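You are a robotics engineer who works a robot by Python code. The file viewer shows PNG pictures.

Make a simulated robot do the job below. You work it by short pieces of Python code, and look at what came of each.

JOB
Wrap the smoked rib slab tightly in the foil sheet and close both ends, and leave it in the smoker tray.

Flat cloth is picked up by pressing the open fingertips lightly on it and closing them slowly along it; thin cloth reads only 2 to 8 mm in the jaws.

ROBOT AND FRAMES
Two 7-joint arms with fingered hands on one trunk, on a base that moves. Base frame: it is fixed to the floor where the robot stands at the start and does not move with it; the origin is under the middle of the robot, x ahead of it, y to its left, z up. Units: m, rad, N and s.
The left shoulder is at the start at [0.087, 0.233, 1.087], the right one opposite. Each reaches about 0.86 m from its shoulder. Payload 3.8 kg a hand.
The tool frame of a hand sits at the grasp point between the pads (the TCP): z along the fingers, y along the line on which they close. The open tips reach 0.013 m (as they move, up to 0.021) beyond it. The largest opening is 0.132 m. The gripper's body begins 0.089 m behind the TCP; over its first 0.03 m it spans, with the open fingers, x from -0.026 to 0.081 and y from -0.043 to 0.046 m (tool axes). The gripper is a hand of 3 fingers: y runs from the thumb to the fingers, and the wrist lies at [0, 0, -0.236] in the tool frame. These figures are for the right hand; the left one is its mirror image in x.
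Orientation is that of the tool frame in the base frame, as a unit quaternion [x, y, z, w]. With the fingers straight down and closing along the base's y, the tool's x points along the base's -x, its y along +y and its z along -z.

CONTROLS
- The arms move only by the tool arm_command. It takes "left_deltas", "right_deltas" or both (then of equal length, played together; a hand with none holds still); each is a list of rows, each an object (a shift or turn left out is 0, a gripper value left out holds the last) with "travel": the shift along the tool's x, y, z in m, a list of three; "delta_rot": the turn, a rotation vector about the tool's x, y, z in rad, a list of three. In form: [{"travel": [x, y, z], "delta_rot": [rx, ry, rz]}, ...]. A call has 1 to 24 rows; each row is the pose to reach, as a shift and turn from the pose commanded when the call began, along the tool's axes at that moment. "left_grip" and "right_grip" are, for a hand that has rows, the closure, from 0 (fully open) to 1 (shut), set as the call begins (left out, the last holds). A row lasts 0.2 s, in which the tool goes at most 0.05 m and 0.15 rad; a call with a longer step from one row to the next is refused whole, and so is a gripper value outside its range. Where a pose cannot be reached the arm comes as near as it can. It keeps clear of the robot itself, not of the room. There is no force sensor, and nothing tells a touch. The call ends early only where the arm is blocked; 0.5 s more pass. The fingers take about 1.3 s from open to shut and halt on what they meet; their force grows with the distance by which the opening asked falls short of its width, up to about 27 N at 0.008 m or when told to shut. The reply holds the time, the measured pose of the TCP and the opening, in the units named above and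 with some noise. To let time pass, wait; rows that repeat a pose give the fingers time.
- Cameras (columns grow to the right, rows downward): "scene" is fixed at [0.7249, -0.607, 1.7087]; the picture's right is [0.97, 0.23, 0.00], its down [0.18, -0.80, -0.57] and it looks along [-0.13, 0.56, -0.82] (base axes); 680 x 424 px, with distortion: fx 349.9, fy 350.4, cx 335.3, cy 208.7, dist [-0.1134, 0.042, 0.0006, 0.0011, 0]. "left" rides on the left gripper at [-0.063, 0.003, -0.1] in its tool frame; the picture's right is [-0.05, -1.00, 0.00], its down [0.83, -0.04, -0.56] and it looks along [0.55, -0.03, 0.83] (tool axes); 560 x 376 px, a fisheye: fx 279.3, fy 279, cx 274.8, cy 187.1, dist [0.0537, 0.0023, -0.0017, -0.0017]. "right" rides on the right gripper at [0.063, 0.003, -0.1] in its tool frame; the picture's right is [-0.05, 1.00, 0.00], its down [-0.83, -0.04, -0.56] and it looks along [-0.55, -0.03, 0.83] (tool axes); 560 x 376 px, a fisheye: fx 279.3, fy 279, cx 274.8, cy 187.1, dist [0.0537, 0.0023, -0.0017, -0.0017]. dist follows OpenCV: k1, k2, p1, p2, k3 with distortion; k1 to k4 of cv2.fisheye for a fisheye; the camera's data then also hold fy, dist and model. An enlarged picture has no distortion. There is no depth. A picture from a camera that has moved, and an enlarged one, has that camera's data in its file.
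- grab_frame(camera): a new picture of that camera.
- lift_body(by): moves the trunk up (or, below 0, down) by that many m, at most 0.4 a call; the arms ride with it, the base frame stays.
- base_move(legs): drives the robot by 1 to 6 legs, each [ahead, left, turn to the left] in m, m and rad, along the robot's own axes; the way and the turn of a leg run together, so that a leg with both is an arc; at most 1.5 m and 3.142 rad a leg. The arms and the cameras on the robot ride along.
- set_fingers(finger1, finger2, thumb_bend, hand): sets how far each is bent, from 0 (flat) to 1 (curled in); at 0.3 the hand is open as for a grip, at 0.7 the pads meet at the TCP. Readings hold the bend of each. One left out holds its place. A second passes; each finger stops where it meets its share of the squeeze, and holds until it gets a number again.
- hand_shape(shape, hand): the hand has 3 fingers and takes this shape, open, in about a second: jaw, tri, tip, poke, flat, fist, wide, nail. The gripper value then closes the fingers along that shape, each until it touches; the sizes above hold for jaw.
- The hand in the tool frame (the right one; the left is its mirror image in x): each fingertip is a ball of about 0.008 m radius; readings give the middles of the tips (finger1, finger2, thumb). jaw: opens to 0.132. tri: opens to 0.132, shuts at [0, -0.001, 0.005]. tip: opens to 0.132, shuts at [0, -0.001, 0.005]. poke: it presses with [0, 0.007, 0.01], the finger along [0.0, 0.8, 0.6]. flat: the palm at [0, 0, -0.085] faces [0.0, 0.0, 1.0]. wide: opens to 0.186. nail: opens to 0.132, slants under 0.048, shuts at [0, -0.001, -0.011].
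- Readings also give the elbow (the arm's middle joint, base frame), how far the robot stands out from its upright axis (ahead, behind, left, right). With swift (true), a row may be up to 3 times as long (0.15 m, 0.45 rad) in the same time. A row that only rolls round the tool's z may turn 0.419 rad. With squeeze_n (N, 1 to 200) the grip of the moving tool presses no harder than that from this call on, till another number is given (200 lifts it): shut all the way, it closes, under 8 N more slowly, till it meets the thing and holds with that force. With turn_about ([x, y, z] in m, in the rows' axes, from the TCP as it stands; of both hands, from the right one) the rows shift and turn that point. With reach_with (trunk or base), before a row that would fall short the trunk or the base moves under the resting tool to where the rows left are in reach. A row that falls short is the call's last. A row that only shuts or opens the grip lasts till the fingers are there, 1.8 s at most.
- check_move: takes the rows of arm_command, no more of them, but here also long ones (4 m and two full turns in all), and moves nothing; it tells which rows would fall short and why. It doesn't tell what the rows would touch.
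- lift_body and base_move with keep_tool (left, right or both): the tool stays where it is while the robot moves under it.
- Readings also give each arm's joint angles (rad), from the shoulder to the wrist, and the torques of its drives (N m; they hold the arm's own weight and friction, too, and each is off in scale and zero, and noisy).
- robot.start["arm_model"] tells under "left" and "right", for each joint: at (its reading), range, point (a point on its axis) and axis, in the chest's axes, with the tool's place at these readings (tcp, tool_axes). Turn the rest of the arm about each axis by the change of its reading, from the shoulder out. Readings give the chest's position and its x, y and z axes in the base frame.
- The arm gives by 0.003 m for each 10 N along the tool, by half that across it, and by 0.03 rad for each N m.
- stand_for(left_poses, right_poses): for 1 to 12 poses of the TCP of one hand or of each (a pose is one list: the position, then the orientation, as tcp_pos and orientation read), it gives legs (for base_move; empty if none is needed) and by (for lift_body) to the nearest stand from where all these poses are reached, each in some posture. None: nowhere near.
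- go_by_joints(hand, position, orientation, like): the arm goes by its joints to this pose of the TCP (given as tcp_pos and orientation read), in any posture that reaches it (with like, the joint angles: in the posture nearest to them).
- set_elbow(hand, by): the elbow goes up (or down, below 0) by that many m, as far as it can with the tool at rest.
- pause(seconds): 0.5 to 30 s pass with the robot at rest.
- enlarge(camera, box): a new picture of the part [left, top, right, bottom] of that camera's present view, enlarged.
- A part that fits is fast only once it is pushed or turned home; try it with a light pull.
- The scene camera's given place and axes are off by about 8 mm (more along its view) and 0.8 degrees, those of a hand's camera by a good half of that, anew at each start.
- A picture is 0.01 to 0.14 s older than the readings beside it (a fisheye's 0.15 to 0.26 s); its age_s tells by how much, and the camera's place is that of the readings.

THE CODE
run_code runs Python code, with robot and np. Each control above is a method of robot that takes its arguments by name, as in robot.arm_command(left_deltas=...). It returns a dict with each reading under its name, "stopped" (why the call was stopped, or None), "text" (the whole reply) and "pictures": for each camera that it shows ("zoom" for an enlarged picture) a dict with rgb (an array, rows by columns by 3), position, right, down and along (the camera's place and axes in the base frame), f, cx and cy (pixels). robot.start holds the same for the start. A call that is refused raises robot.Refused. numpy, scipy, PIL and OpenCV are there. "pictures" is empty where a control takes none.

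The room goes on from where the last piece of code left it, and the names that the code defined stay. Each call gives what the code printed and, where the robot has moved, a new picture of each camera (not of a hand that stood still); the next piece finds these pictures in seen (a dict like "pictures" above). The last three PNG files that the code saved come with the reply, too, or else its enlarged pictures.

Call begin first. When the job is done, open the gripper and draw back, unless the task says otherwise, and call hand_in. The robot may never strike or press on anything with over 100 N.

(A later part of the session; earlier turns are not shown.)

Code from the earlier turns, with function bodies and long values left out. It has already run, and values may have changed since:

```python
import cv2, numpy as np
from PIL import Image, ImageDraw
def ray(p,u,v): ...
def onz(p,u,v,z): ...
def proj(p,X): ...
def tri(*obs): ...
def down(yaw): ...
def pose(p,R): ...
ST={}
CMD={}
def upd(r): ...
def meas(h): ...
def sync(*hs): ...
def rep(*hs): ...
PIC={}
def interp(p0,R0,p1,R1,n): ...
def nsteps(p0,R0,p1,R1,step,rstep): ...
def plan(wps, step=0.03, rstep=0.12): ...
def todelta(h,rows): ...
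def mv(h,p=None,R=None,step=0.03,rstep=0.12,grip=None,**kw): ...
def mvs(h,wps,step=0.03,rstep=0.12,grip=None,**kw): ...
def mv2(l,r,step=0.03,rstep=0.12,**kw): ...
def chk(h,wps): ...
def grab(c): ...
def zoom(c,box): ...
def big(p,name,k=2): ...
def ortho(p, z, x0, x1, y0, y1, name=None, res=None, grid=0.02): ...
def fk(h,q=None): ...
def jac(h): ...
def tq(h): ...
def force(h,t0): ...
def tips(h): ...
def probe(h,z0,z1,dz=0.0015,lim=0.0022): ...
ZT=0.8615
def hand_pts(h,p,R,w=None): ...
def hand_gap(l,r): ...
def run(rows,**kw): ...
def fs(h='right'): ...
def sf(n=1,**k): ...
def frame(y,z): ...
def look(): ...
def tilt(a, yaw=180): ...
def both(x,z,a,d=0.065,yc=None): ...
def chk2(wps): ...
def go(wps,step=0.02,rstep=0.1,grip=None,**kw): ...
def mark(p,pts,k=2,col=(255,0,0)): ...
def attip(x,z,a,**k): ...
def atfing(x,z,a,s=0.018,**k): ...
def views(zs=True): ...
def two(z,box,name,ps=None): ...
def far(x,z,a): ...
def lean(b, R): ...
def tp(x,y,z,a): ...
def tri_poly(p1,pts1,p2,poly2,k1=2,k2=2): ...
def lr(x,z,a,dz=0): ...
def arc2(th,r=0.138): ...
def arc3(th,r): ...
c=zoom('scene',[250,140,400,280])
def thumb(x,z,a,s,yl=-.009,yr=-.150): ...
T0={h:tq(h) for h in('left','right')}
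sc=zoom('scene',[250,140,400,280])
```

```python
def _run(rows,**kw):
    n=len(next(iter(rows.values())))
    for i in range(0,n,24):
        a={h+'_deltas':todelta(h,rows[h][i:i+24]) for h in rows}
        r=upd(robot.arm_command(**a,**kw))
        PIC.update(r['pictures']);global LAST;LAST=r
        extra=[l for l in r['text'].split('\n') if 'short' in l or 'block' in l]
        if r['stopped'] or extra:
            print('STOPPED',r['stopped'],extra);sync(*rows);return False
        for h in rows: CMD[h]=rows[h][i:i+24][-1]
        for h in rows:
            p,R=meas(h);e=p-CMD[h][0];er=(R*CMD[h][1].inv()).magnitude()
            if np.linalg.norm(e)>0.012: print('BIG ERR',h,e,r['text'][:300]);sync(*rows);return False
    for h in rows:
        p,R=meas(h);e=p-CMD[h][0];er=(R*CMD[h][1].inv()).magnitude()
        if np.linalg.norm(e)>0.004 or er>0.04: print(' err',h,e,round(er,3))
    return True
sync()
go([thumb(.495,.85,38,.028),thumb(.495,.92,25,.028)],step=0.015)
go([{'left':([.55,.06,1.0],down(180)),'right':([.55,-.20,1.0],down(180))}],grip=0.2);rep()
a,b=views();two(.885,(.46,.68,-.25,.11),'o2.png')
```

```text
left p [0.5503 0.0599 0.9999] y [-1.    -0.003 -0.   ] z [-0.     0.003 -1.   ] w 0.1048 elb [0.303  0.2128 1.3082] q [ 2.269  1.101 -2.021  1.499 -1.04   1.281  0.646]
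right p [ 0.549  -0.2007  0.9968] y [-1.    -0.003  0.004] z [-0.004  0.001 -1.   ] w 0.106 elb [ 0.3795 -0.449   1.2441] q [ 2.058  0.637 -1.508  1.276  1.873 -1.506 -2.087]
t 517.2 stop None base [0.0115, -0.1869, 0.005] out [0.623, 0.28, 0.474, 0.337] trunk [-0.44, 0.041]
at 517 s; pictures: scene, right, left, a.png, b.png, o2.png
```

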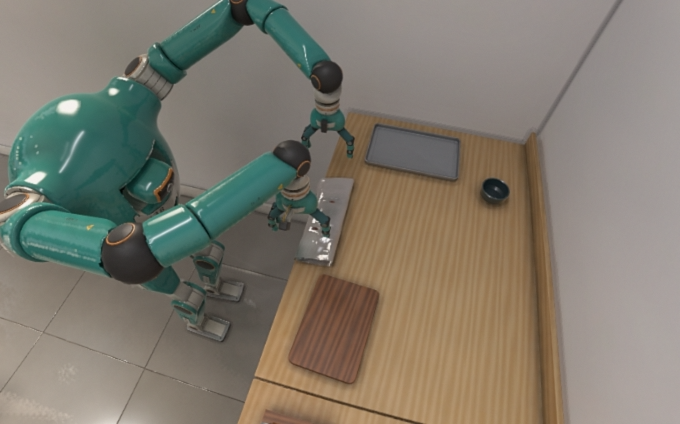

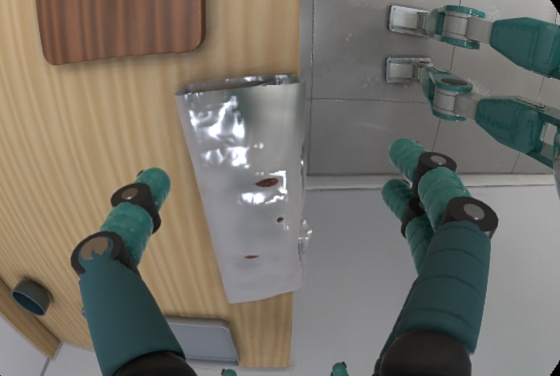

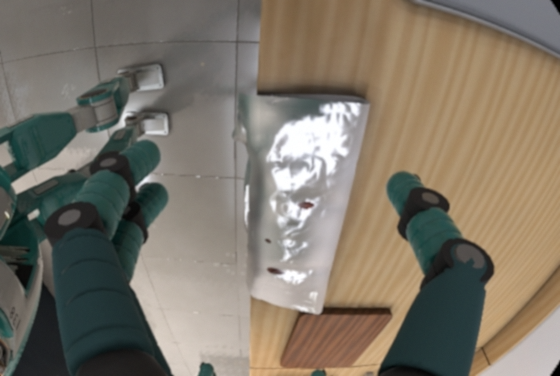

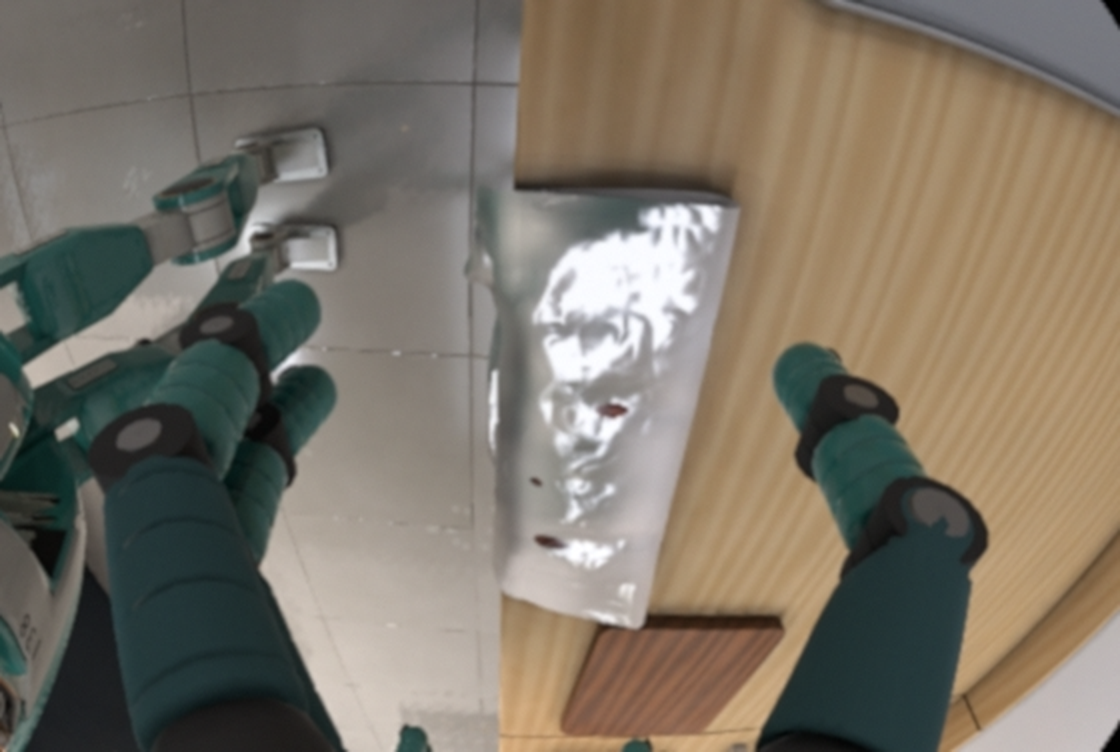

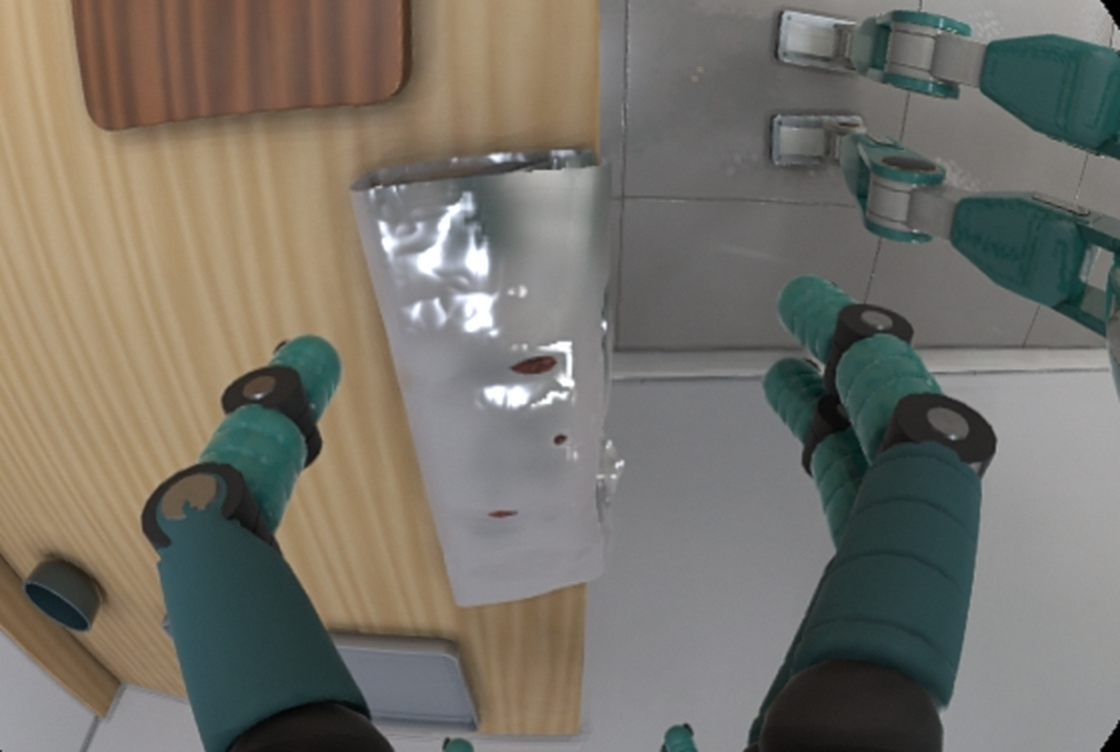

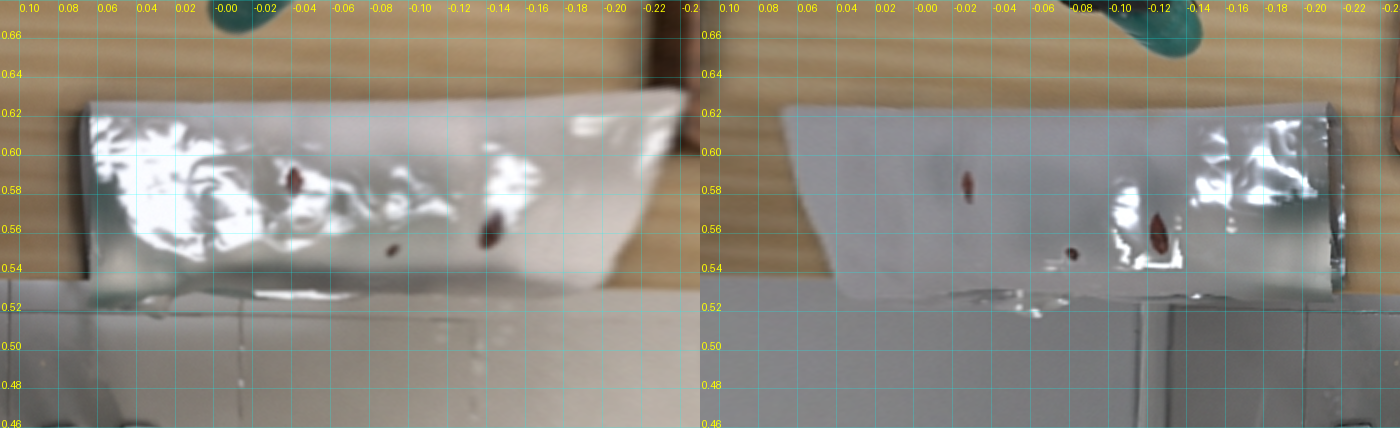

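```python
go([{'left':([.50,.08,1.02],down(180)),'right':([.50,-.16,1.02],down(180))}])
upd(robot.base_move(legs=[[0.14,-0.01,0]]));upd(robot.lift_body(by=-0.04,keep_tool='both'));sync();rep()
mv('left',[.62,.10,1.0],down(180))
mv('right',[.579,-.074,.95],down(180),grip=0.3);mv('right');rep('right')
mv('right',[.579,-.074,.905],step=0.012)
mv('right',[.579,-.074,.880],step=0.005)
mv('right',grip=1.0,squeeze_n=22);mv('right');mv('right');fs();print(tips('right'))
a,b=views()
```

```text
left p [0.6458 0.0718 1.0195] y [-1.    -0.003 -0.001] z [ 0.001  0.004 -1.   ] w 0.1048 elb [0.4106 0.2539 1.2822] q [ 2.583  1.351 -2.021  1.758 -1.065  1.428  0.747]
right p [ 0.6415 -0.1693  1.0203] y [-1.    -0.003 -0.001] z [ 0.001  0.001 -1.   ] w 0.106 elb [ 0.531  -0.4452  1.2409] q [ 2.309  0.67  -1.447  1.449  1.957 -1.587 -1.864]
t 521.8 stop None base [0.1516, -0.1902, 0.008] out [0.573, 0.28, 0.522, 0.318] trunk [-0.401, 0.081]
right p [ 0.5813 -0.0726  0.9493] y [-1.    -0.003  0.001] z [-0.001 -0.001 -1.   ] w 0.0917 elb [ 0.5367 -0.3654  1.2117] q [ 2.281  0.415 -1.475  1.463  1.892 -1.456 -1.63 ]
t 524.5 stop None base [0.1516, -0.1902, 0.008] out [0.548, 0.28, 0.55, 0.302] trunk [-0.401, 0.081]
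[0.47, 0.47, 0.46] [[0.0118, 0.045, 0.0062], [-0.0115, 0.0458, 0.0046], [-0.0002, -0.0516, 0.0041]] 0.0775 jaw None
[[ 0.5348 -0.0861  0.8741]
 [ 0.5339 -0.0628  0.8757]
 [ 0.6313 -0.0739  0.8764]]
at 530 s; pictures: scene, right, left, a.png, b.png
```

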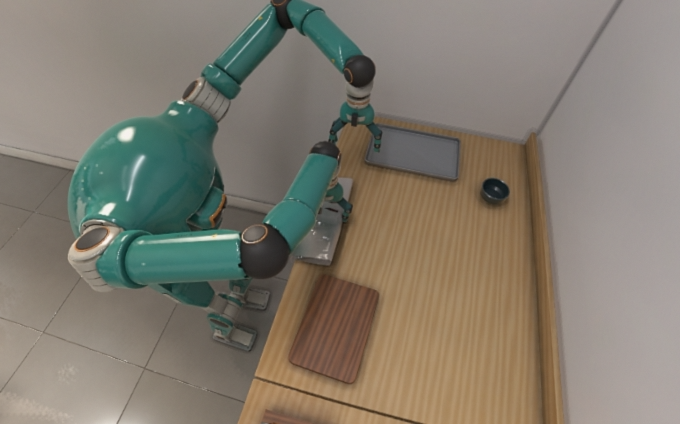

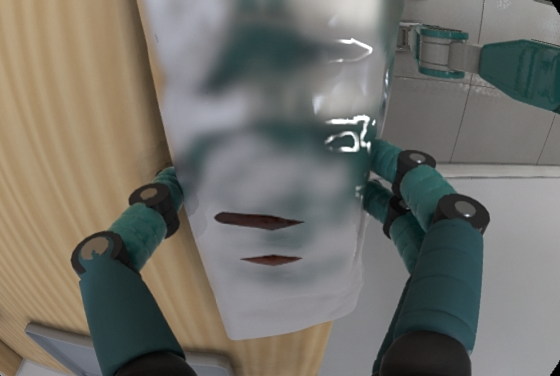

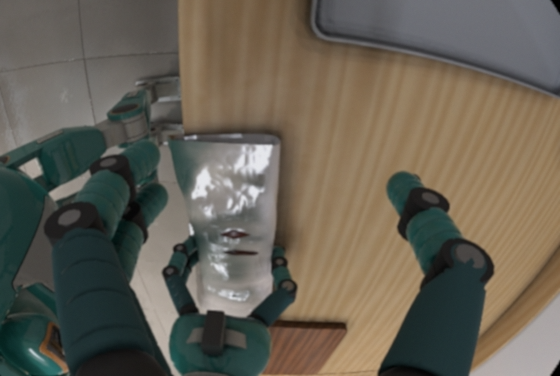

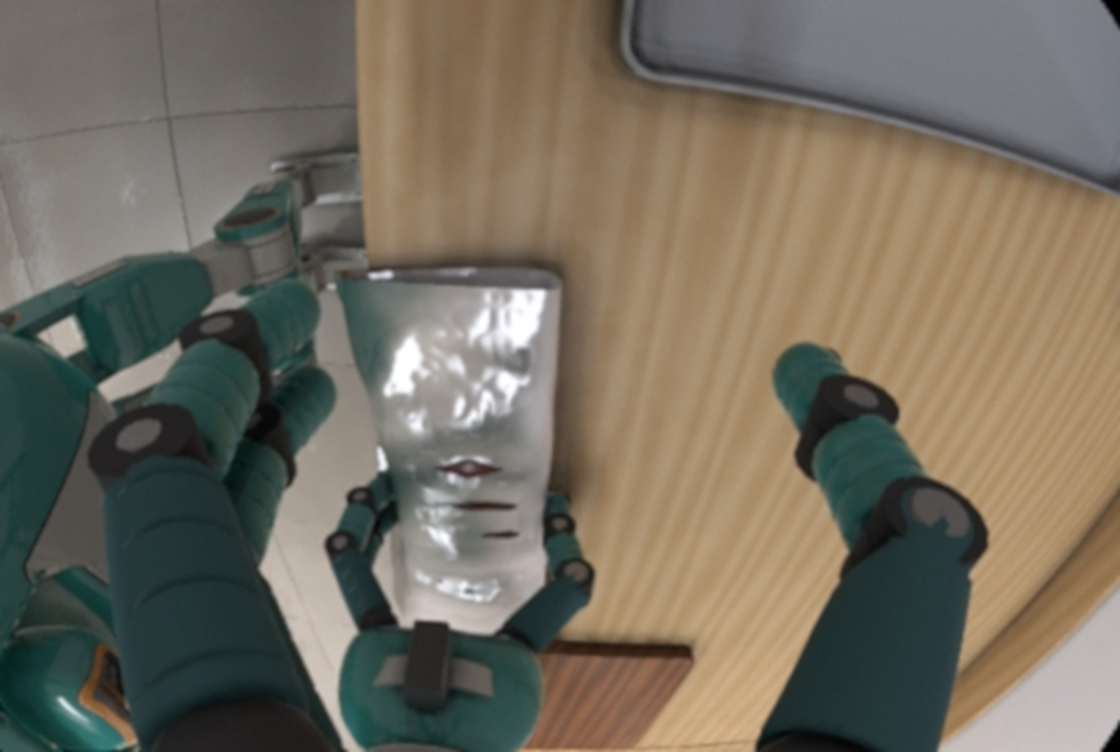

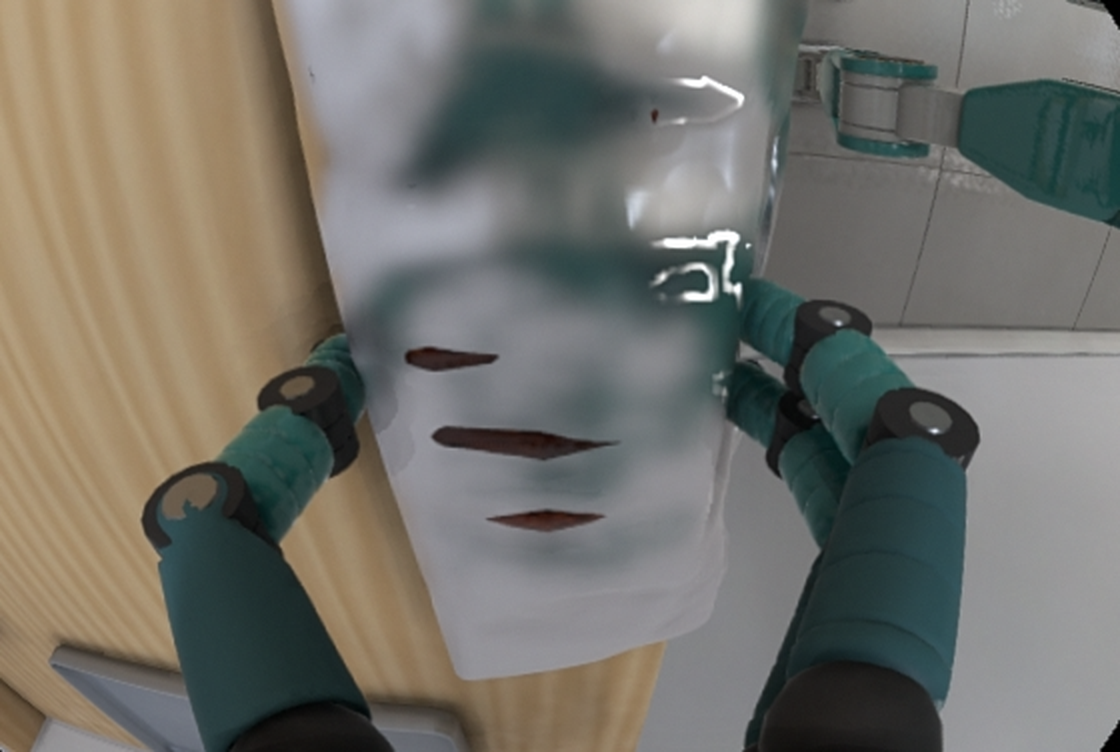

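```python
mv('right',[.579,-.074,.895],step=0.005);print(ST['right_grip_width'])
assert ST['right_grip_width']>0.074
mv('right',[.579,-.074,.952],step=0.008);print(ST['right_grip_width'])
mv('right',[.66,-.074,.952],step=0.010);print(ST['right_grip_width'])
mv('left',[.64,.135,.94],lean(12,down(180)),grip=0.0);rep()
a,b=views();sc=zoom('scene',[280,150,430,290]);big(sc,'c.png',1)
```

```text
0.0774
0.0774
0.0774
left p [0.6399 0.1318 0.9412] y [-1.    -0.    -0.003] z [ 0.003 -0.208 -0.978] w 0.1319 elb [0.3726 0.3055 1.2316] q [ 2.384  1.573 -2.042  1.766 -1.037  1.229  0.478]
right p [ 0.6613 -0.0742  0.9523] y [-1.    -0.001  0.001] z [-0.001 -0.001 -1.   ] w 0.0774 elb [ 0.5374 -0.3457  1.1946] q [ 2.246  0.339 -1.477  1.107  1.874 -1.529 -1.906]
t 536.9 stop None base [0.1516, -0.1902, 0.008] out [0.587, 0.28, 0.574, 0.306] trunk [-0.401, 0.081]
at 537 s; pictures: scene, right, left, a.png, b.png, c.png
```

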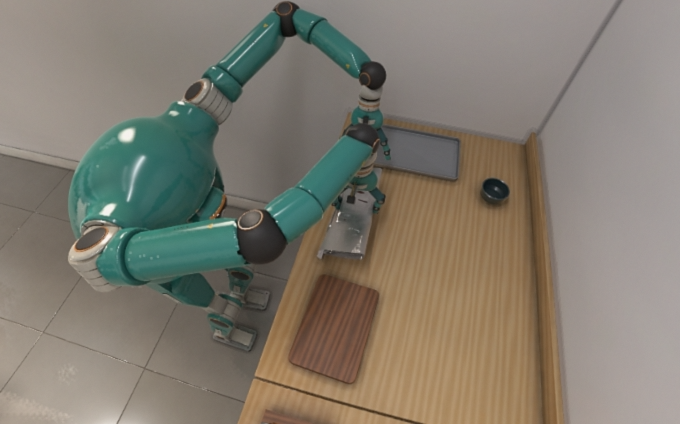

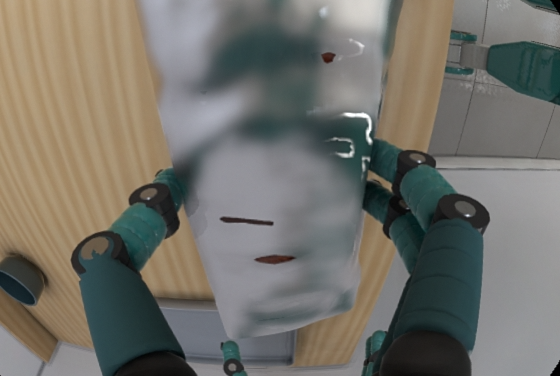

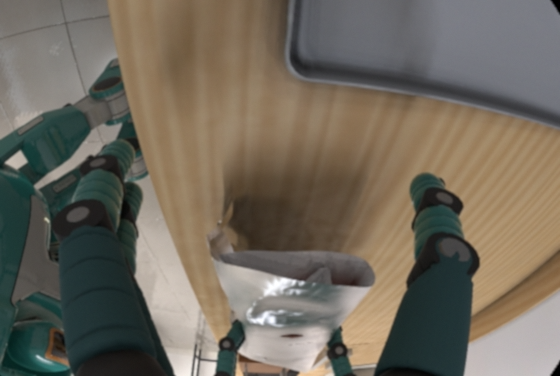

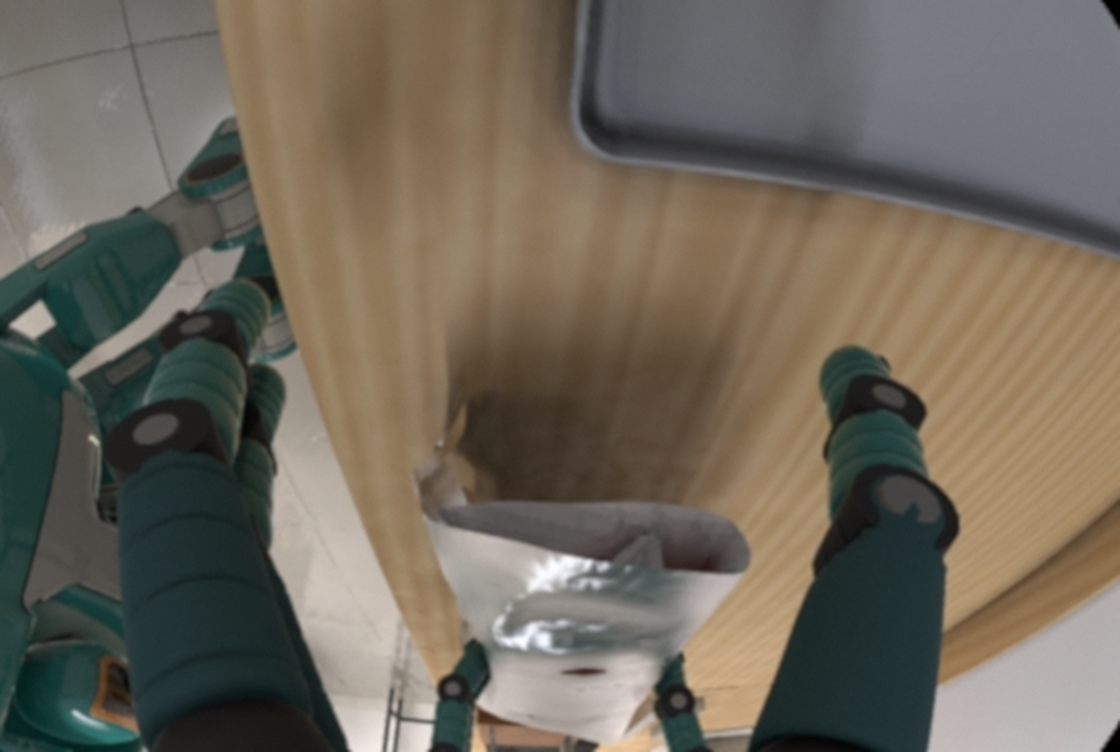

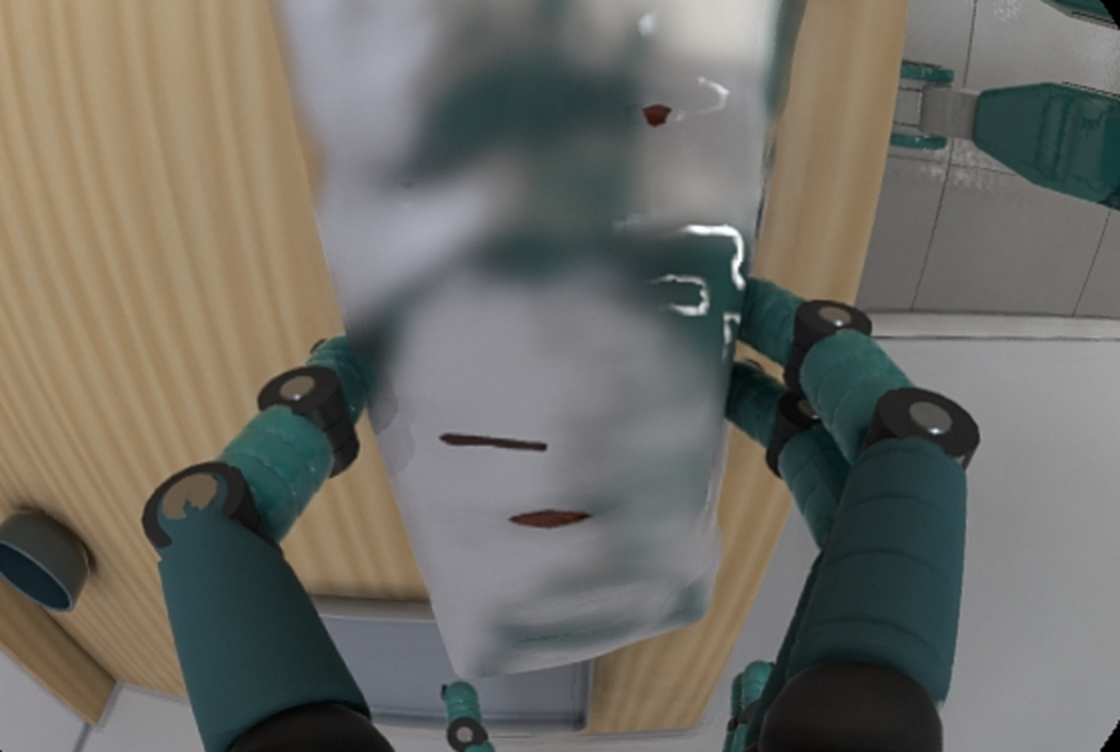

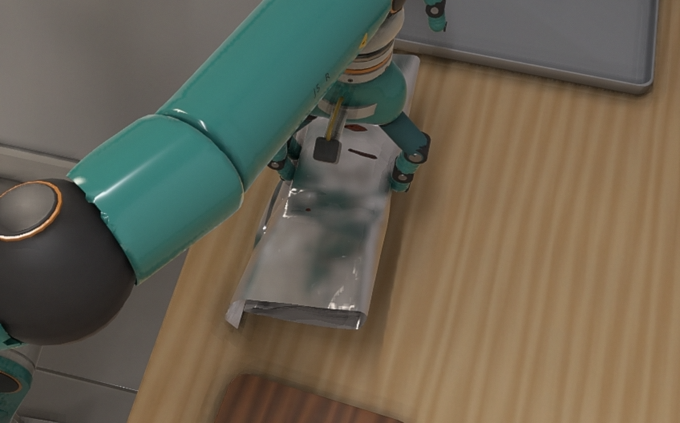

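```python
def corner(x,z,a,y=-.074):
    o=tilt(a).apply([0,.040,.0185]);return (np.array([x-o[0],y,z-o[2]]),tilt(a))
wp=[corner(.64,ZT+.07,20),corner(.66,ZT+.06,48)]
chk('right',wp+[corner(.64,ZT+.012,48),corner(.63,ZT+.002,0)])
mvs('right',wp,step=0.01,rstep=0.06);print(ST['right_grip_width'])
a0=grab('left');s0=zoom('scene',[280,150,430,290])
mvs('right',[corner(.655,ZT+.03,48),corner(.645,ZT+.013,48)],step=0.004);print(ST['right_grip_width'],tips('right'))
a,b=views();sc=zoom('scene',[280,150,430,290]);Image.fromarray(np.vstack([s0['rgb'],sc['rgb']])).save('c.png');big(a0,'b.png')
```

```text
every row is in reach
right fingertips at the last pose, as now bent (base frame): [[0.625, -0.085, 0.876], [0.625, -0.061, 0.876], [0.723, -0.073, 0.877]]
0.0776
0.0776 [[ 0.6326 -0.0847  0.8793]
 [ 0.6322 -0.061   0.8798]
 [ 0.6969 -0.0719  0.9514]]
at 545 s; pictures: scene, right, a.png, c.png, b.png
```

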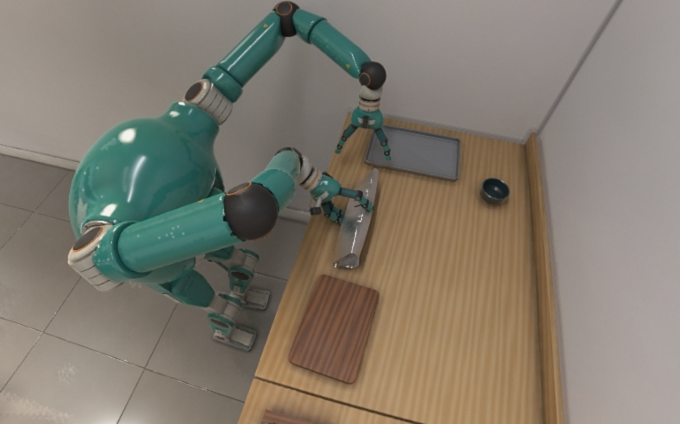

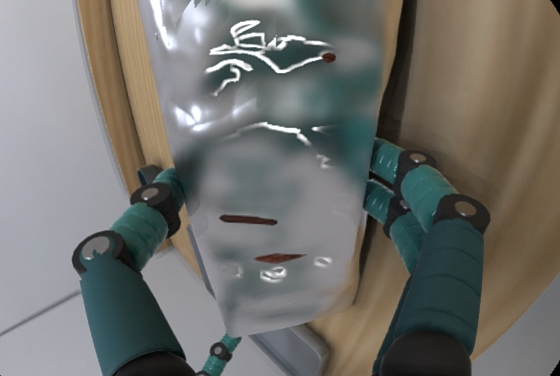

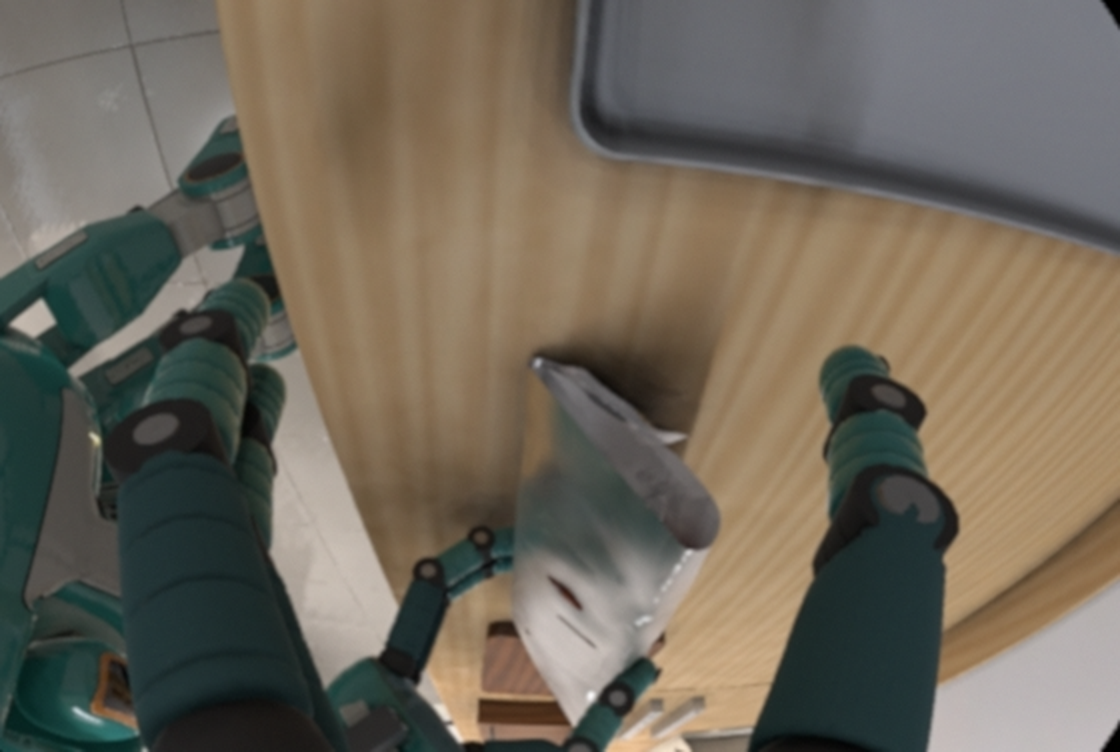

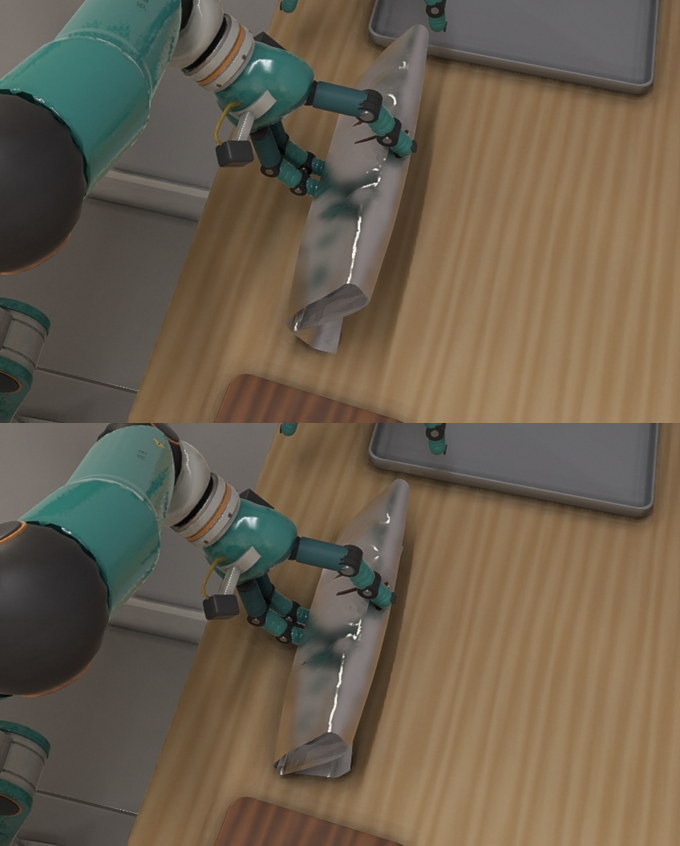

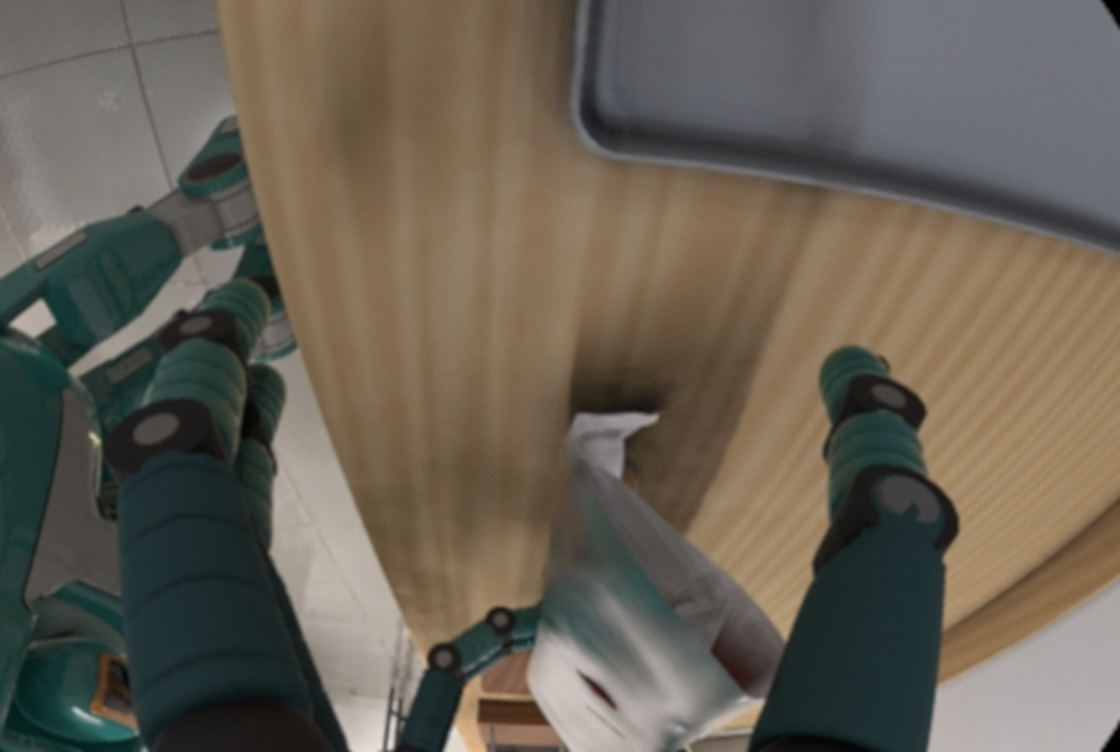

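```python
mvs('right',[corner(.640,ZT+.007,35),corner(.636,ZT+.004,20),corner(.633,ZT+.003,8),corner(.63,ZT+.003,0)],step=0.004,rstep=0.05);print(ST['right_grip_width'],tips('right'))
T0={h:tq(h) for h in('left','right')}
for z in (.001,-.001):
    mv('right',*corner(.63,ZT+z,0));print(meas('right')[0],force('right',T0['right']).round(1))
a0=grab('left')
mv('right',grip=0.27);mv('right');mv('right')
mv('right',[.67,-.074,.94],step=0.012)
go([{'left':([.67,.08,1.0],down(180)),'right':([.67,-.22,1.0],down(180))}],grip=0.2);rep()
a,b=views();two(.885,(.57,.77,-.25,.11),'o2.png')
```

```text
0.0774 [[ 0.6238 -0.0862  0.8758]
 [ 0.6241 -0.0625  0.8764]
 [ 0.7205 -0.0741  0.8764]]
[ 0.6709 -0.0729  0.8806] [0.2 0.1 2.1]
[ 0.671  -0.0743  0.8786] [2.  0.6 5.2]
left p [0.6697 0.0802 1.0021] y [-1.    -0.003  0.001] z [-0.001 -0.001 -1.   ] w 0.1043 elb [0.4237 0.2443 1.2753] q [ 2.522  1.309 -2.025  1.667 -1.072  1.396  0.684]
right p [ 0.6674 -0.2184  0.998 ] y [-1.     0.003  0.001] z [-0.001 -0.004 -1.   ] w 0.1029 elb [ 0.5308 -0.4833  1.2239] q [ 2.246  0.777 -1.464  1.478  1.915 -1.574 -1.957]
t 556.8 stop None base [0.1516, -0.1902, 0.008] out [0.598, 0.28, 0.515, 0.36] trunk [-0.401, 0.081]
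at 557 s; pictures: scene, right, left, a.png, b.png, o2.png
```

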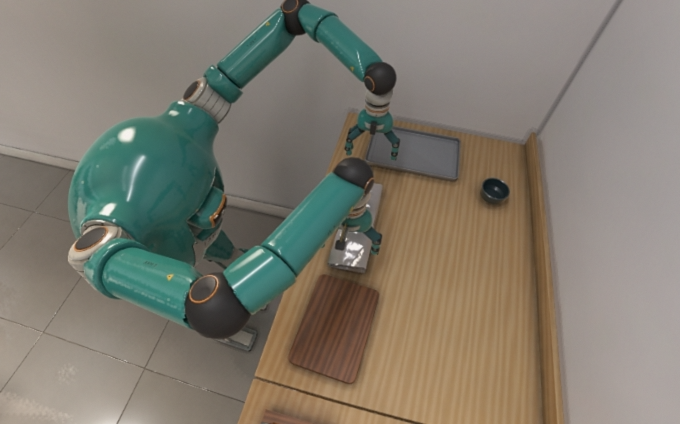

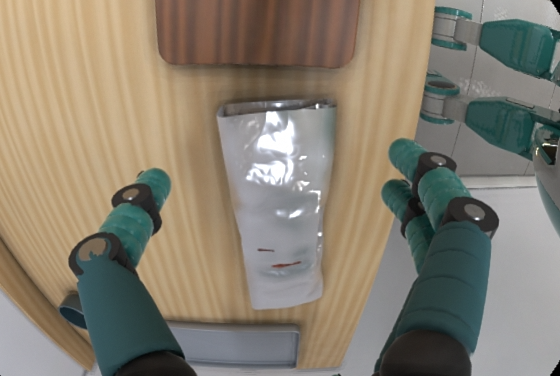

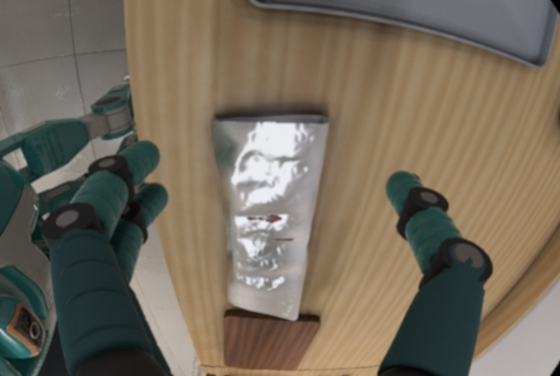

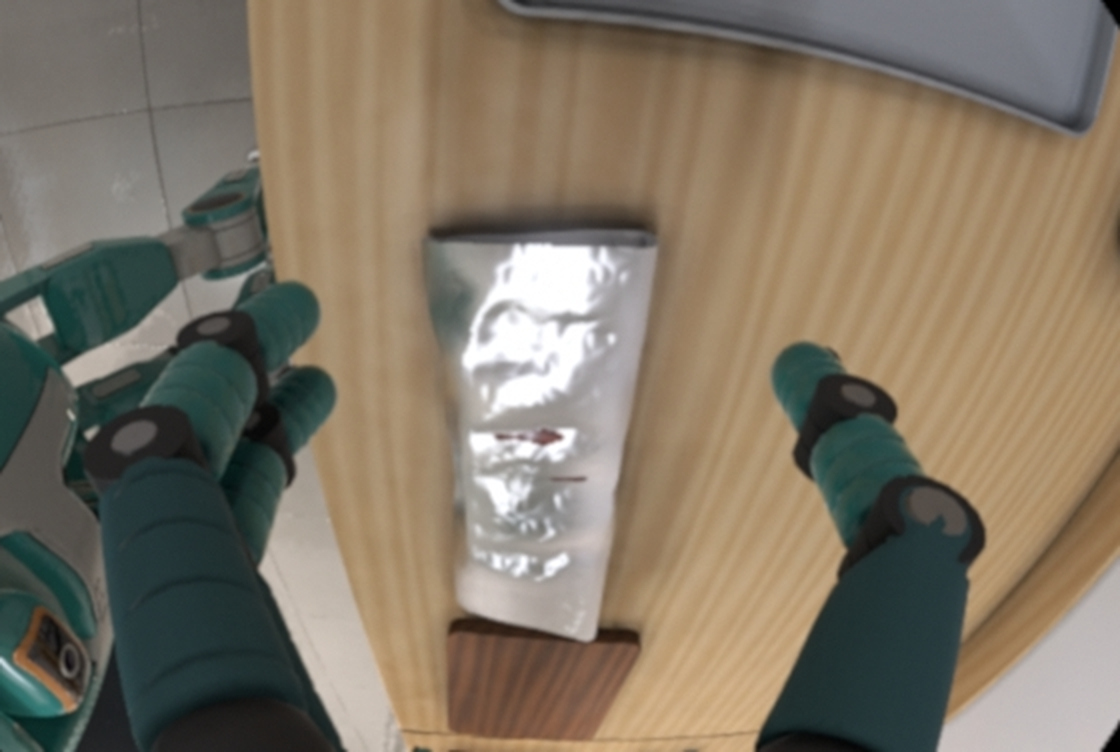

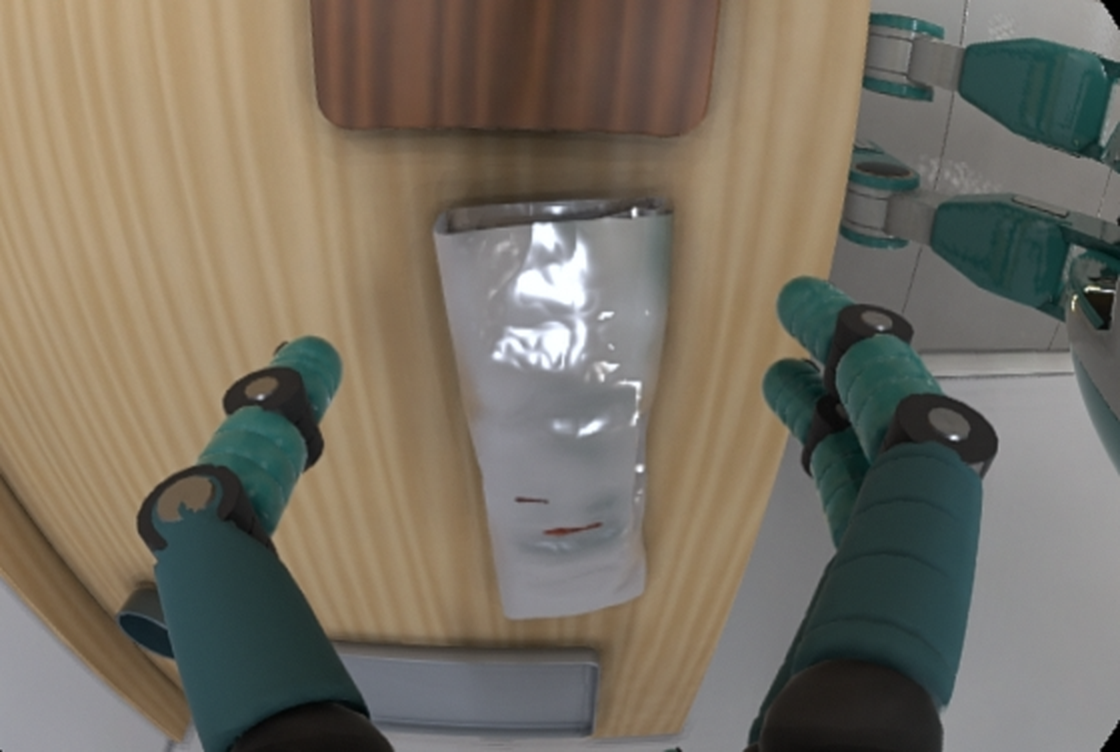

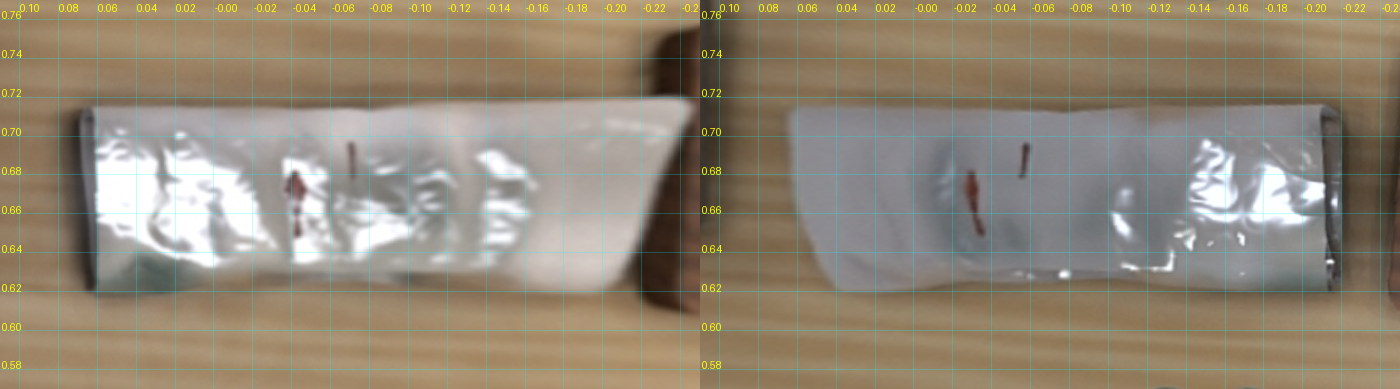

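```python
YS=-0.0735;XS=0.670;HL=0.0735
def ends(d,z,x=None,a=-1):
    x=XS if x is None else x
    return {'left':(np.array([x,YS+HL+d,z]),tilt(a)),'right':(np.array([x,YS-HL-d,z]),tilt(a))}
def F2(): return [force(h,T0[h]).round(1) for h in('left','right')]
go([ends(.05,.93)],grip=0.68);go([ends(.05,.912)],step=0.006);T0={h:tq(h) for h in('left','right')}
go([ends(.048,.897),ends(.042,.884)],step=0.004);print(F2())
a0=grab('left');b0=grab('right')
for z in (.880,.877,.875):
    go([ends(.040,z)],step=0.002);print(z,F2(),tips('left')[:,2],tips('right')[:,2])
a1=grab('left');b1=grab('right')
go([ends(.045,.92)],step=0.01)
go([ends(.085,.98)],grip=0.2)
a,b=views()
Image.fromarray(np.vstack([np.hstack([a0['rgb'],b0['rgb']]),np.hstack([a1['rgb'],b1['rgb']])])).save('c.png')
```

```text
[array([ 0.5, -0.6, -0.8]), array([-0.2,  0.9, -0. ])]
0.88 [array([ 0.8, -1.4, -0.6]), array([ 0.8, -0.5,  0.3])] [0.8768 0.8761 0.877 ] [0.8758 0.8754 0.8751]
0.877 [array([ 0.6, -0.5,  0.7]), array([0.6, 1.6, 0.8])] [0.875  0.8743 0.8752] [0.8718 0.8715 0.8712]
0.875 [array([ 1.4, -1.9,  0.4]), array([-0.1,  0.3,  3.2])] [0.8717 0.871  0.8719] [0.8709 0.8706 0.8703]
at 567 s; pictures: scene, right, left, a.png, b.png, c.png
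```

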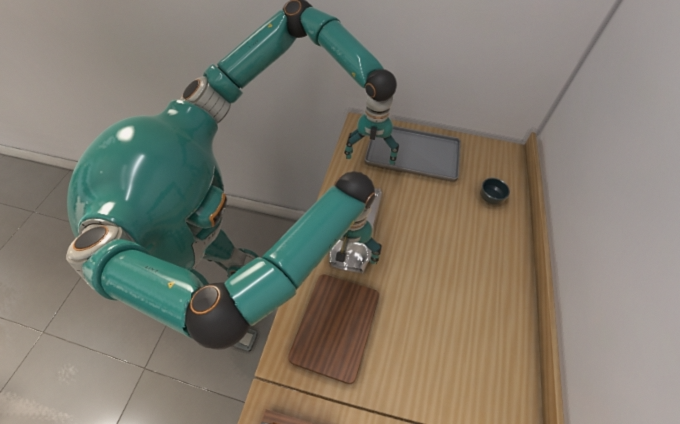

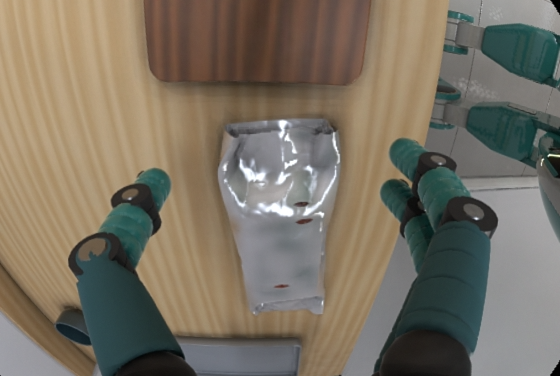

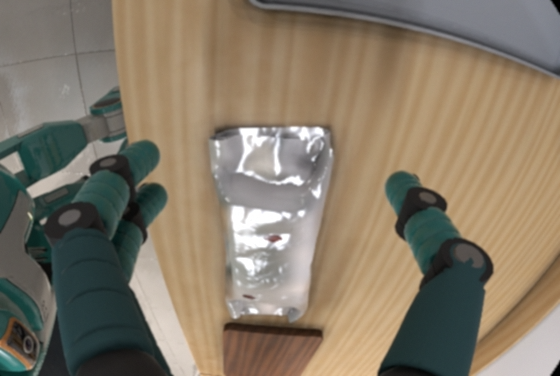

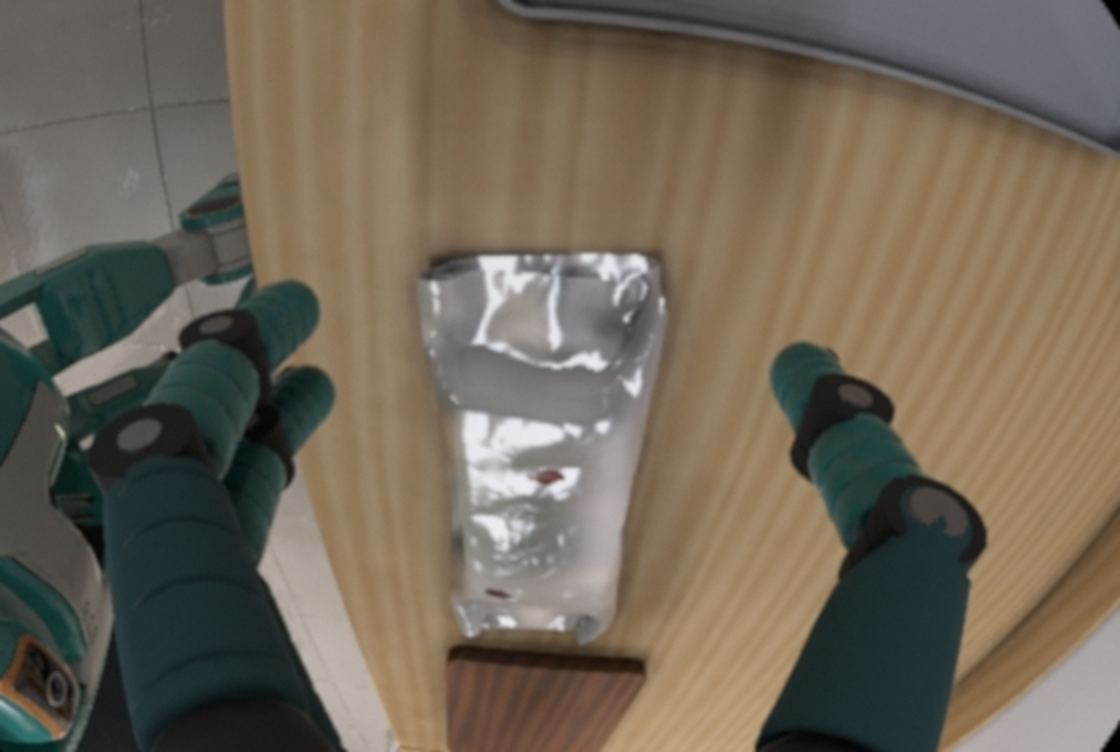

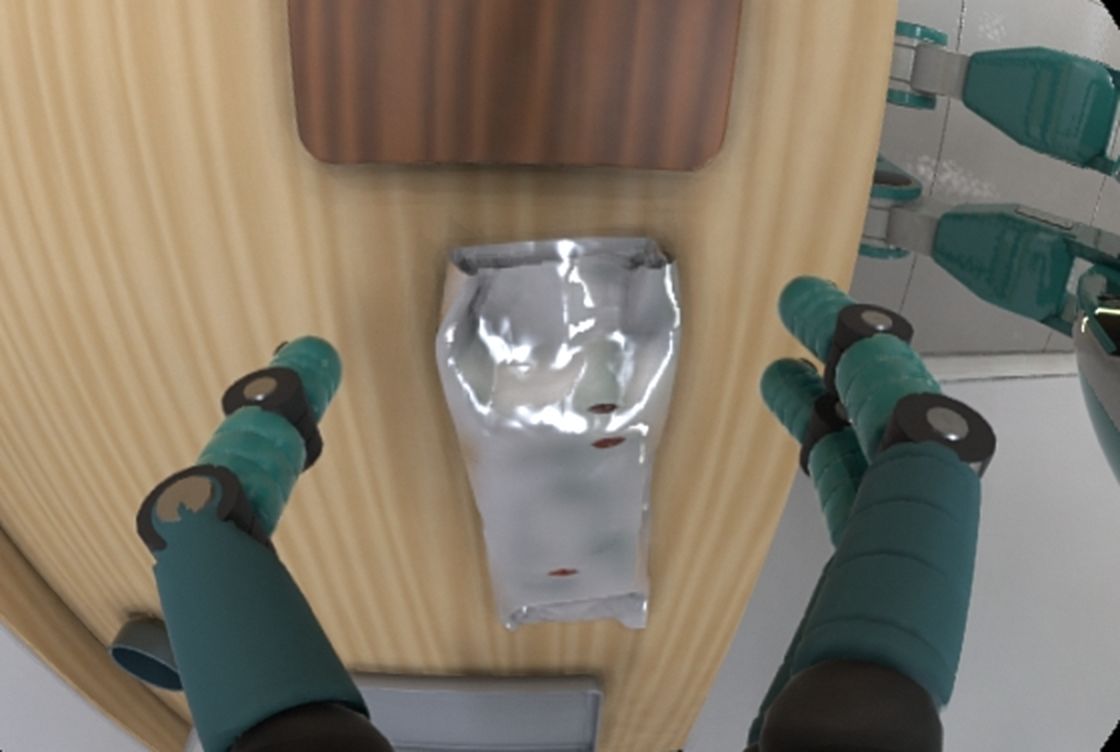

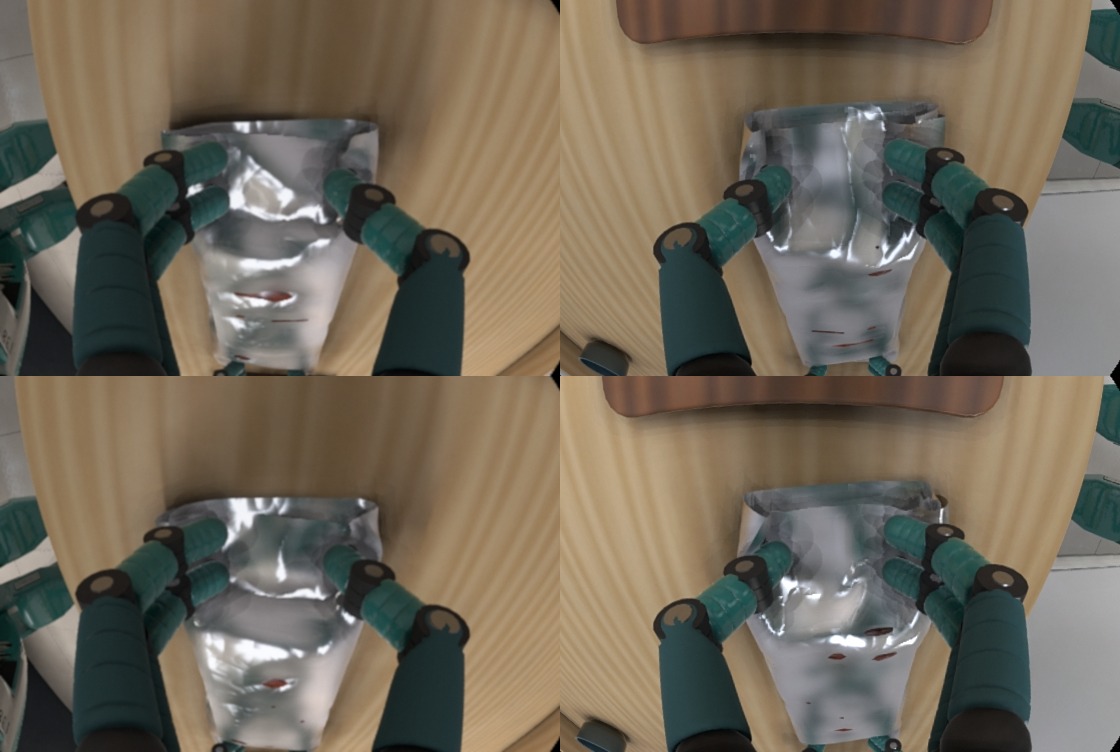

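```python
go([ends(.04,.92)],grip=0.76);go([ends(.04,.90)],step=0.006);T0={h:tq(h) for h in('left','right')}
go([ends(.036,.888),ends(.028,.880),ends(.024,.876)],step=0.003);print(F2(),tips('left')[:,2],tips('right')[:,2])
a0=grab('left');b0=grab('right')
go([ends(.032,.885),ends(.04,.92)],step=0.008)
go([ends(.042,.92)],grip=0.08);go([ends(.042,.884)],step=0.008)
a1=grab('left');b1=grab('right')
Image.fromarray(np.vstack([np.hstack([a0['rgb'],b0['rgb']]),np.hstack([a1['rgb'],b1['rgb']])])).save('c.png')
```

```text
[array([ 1.9, -0.8, -0.5]), array([-0.7, -1.6,  5.4])] [0.8699 0.8703 0.8708] [0.8739 0.8732 0.8735]
at 576 s; pictures: scene, right, left, c.png
```

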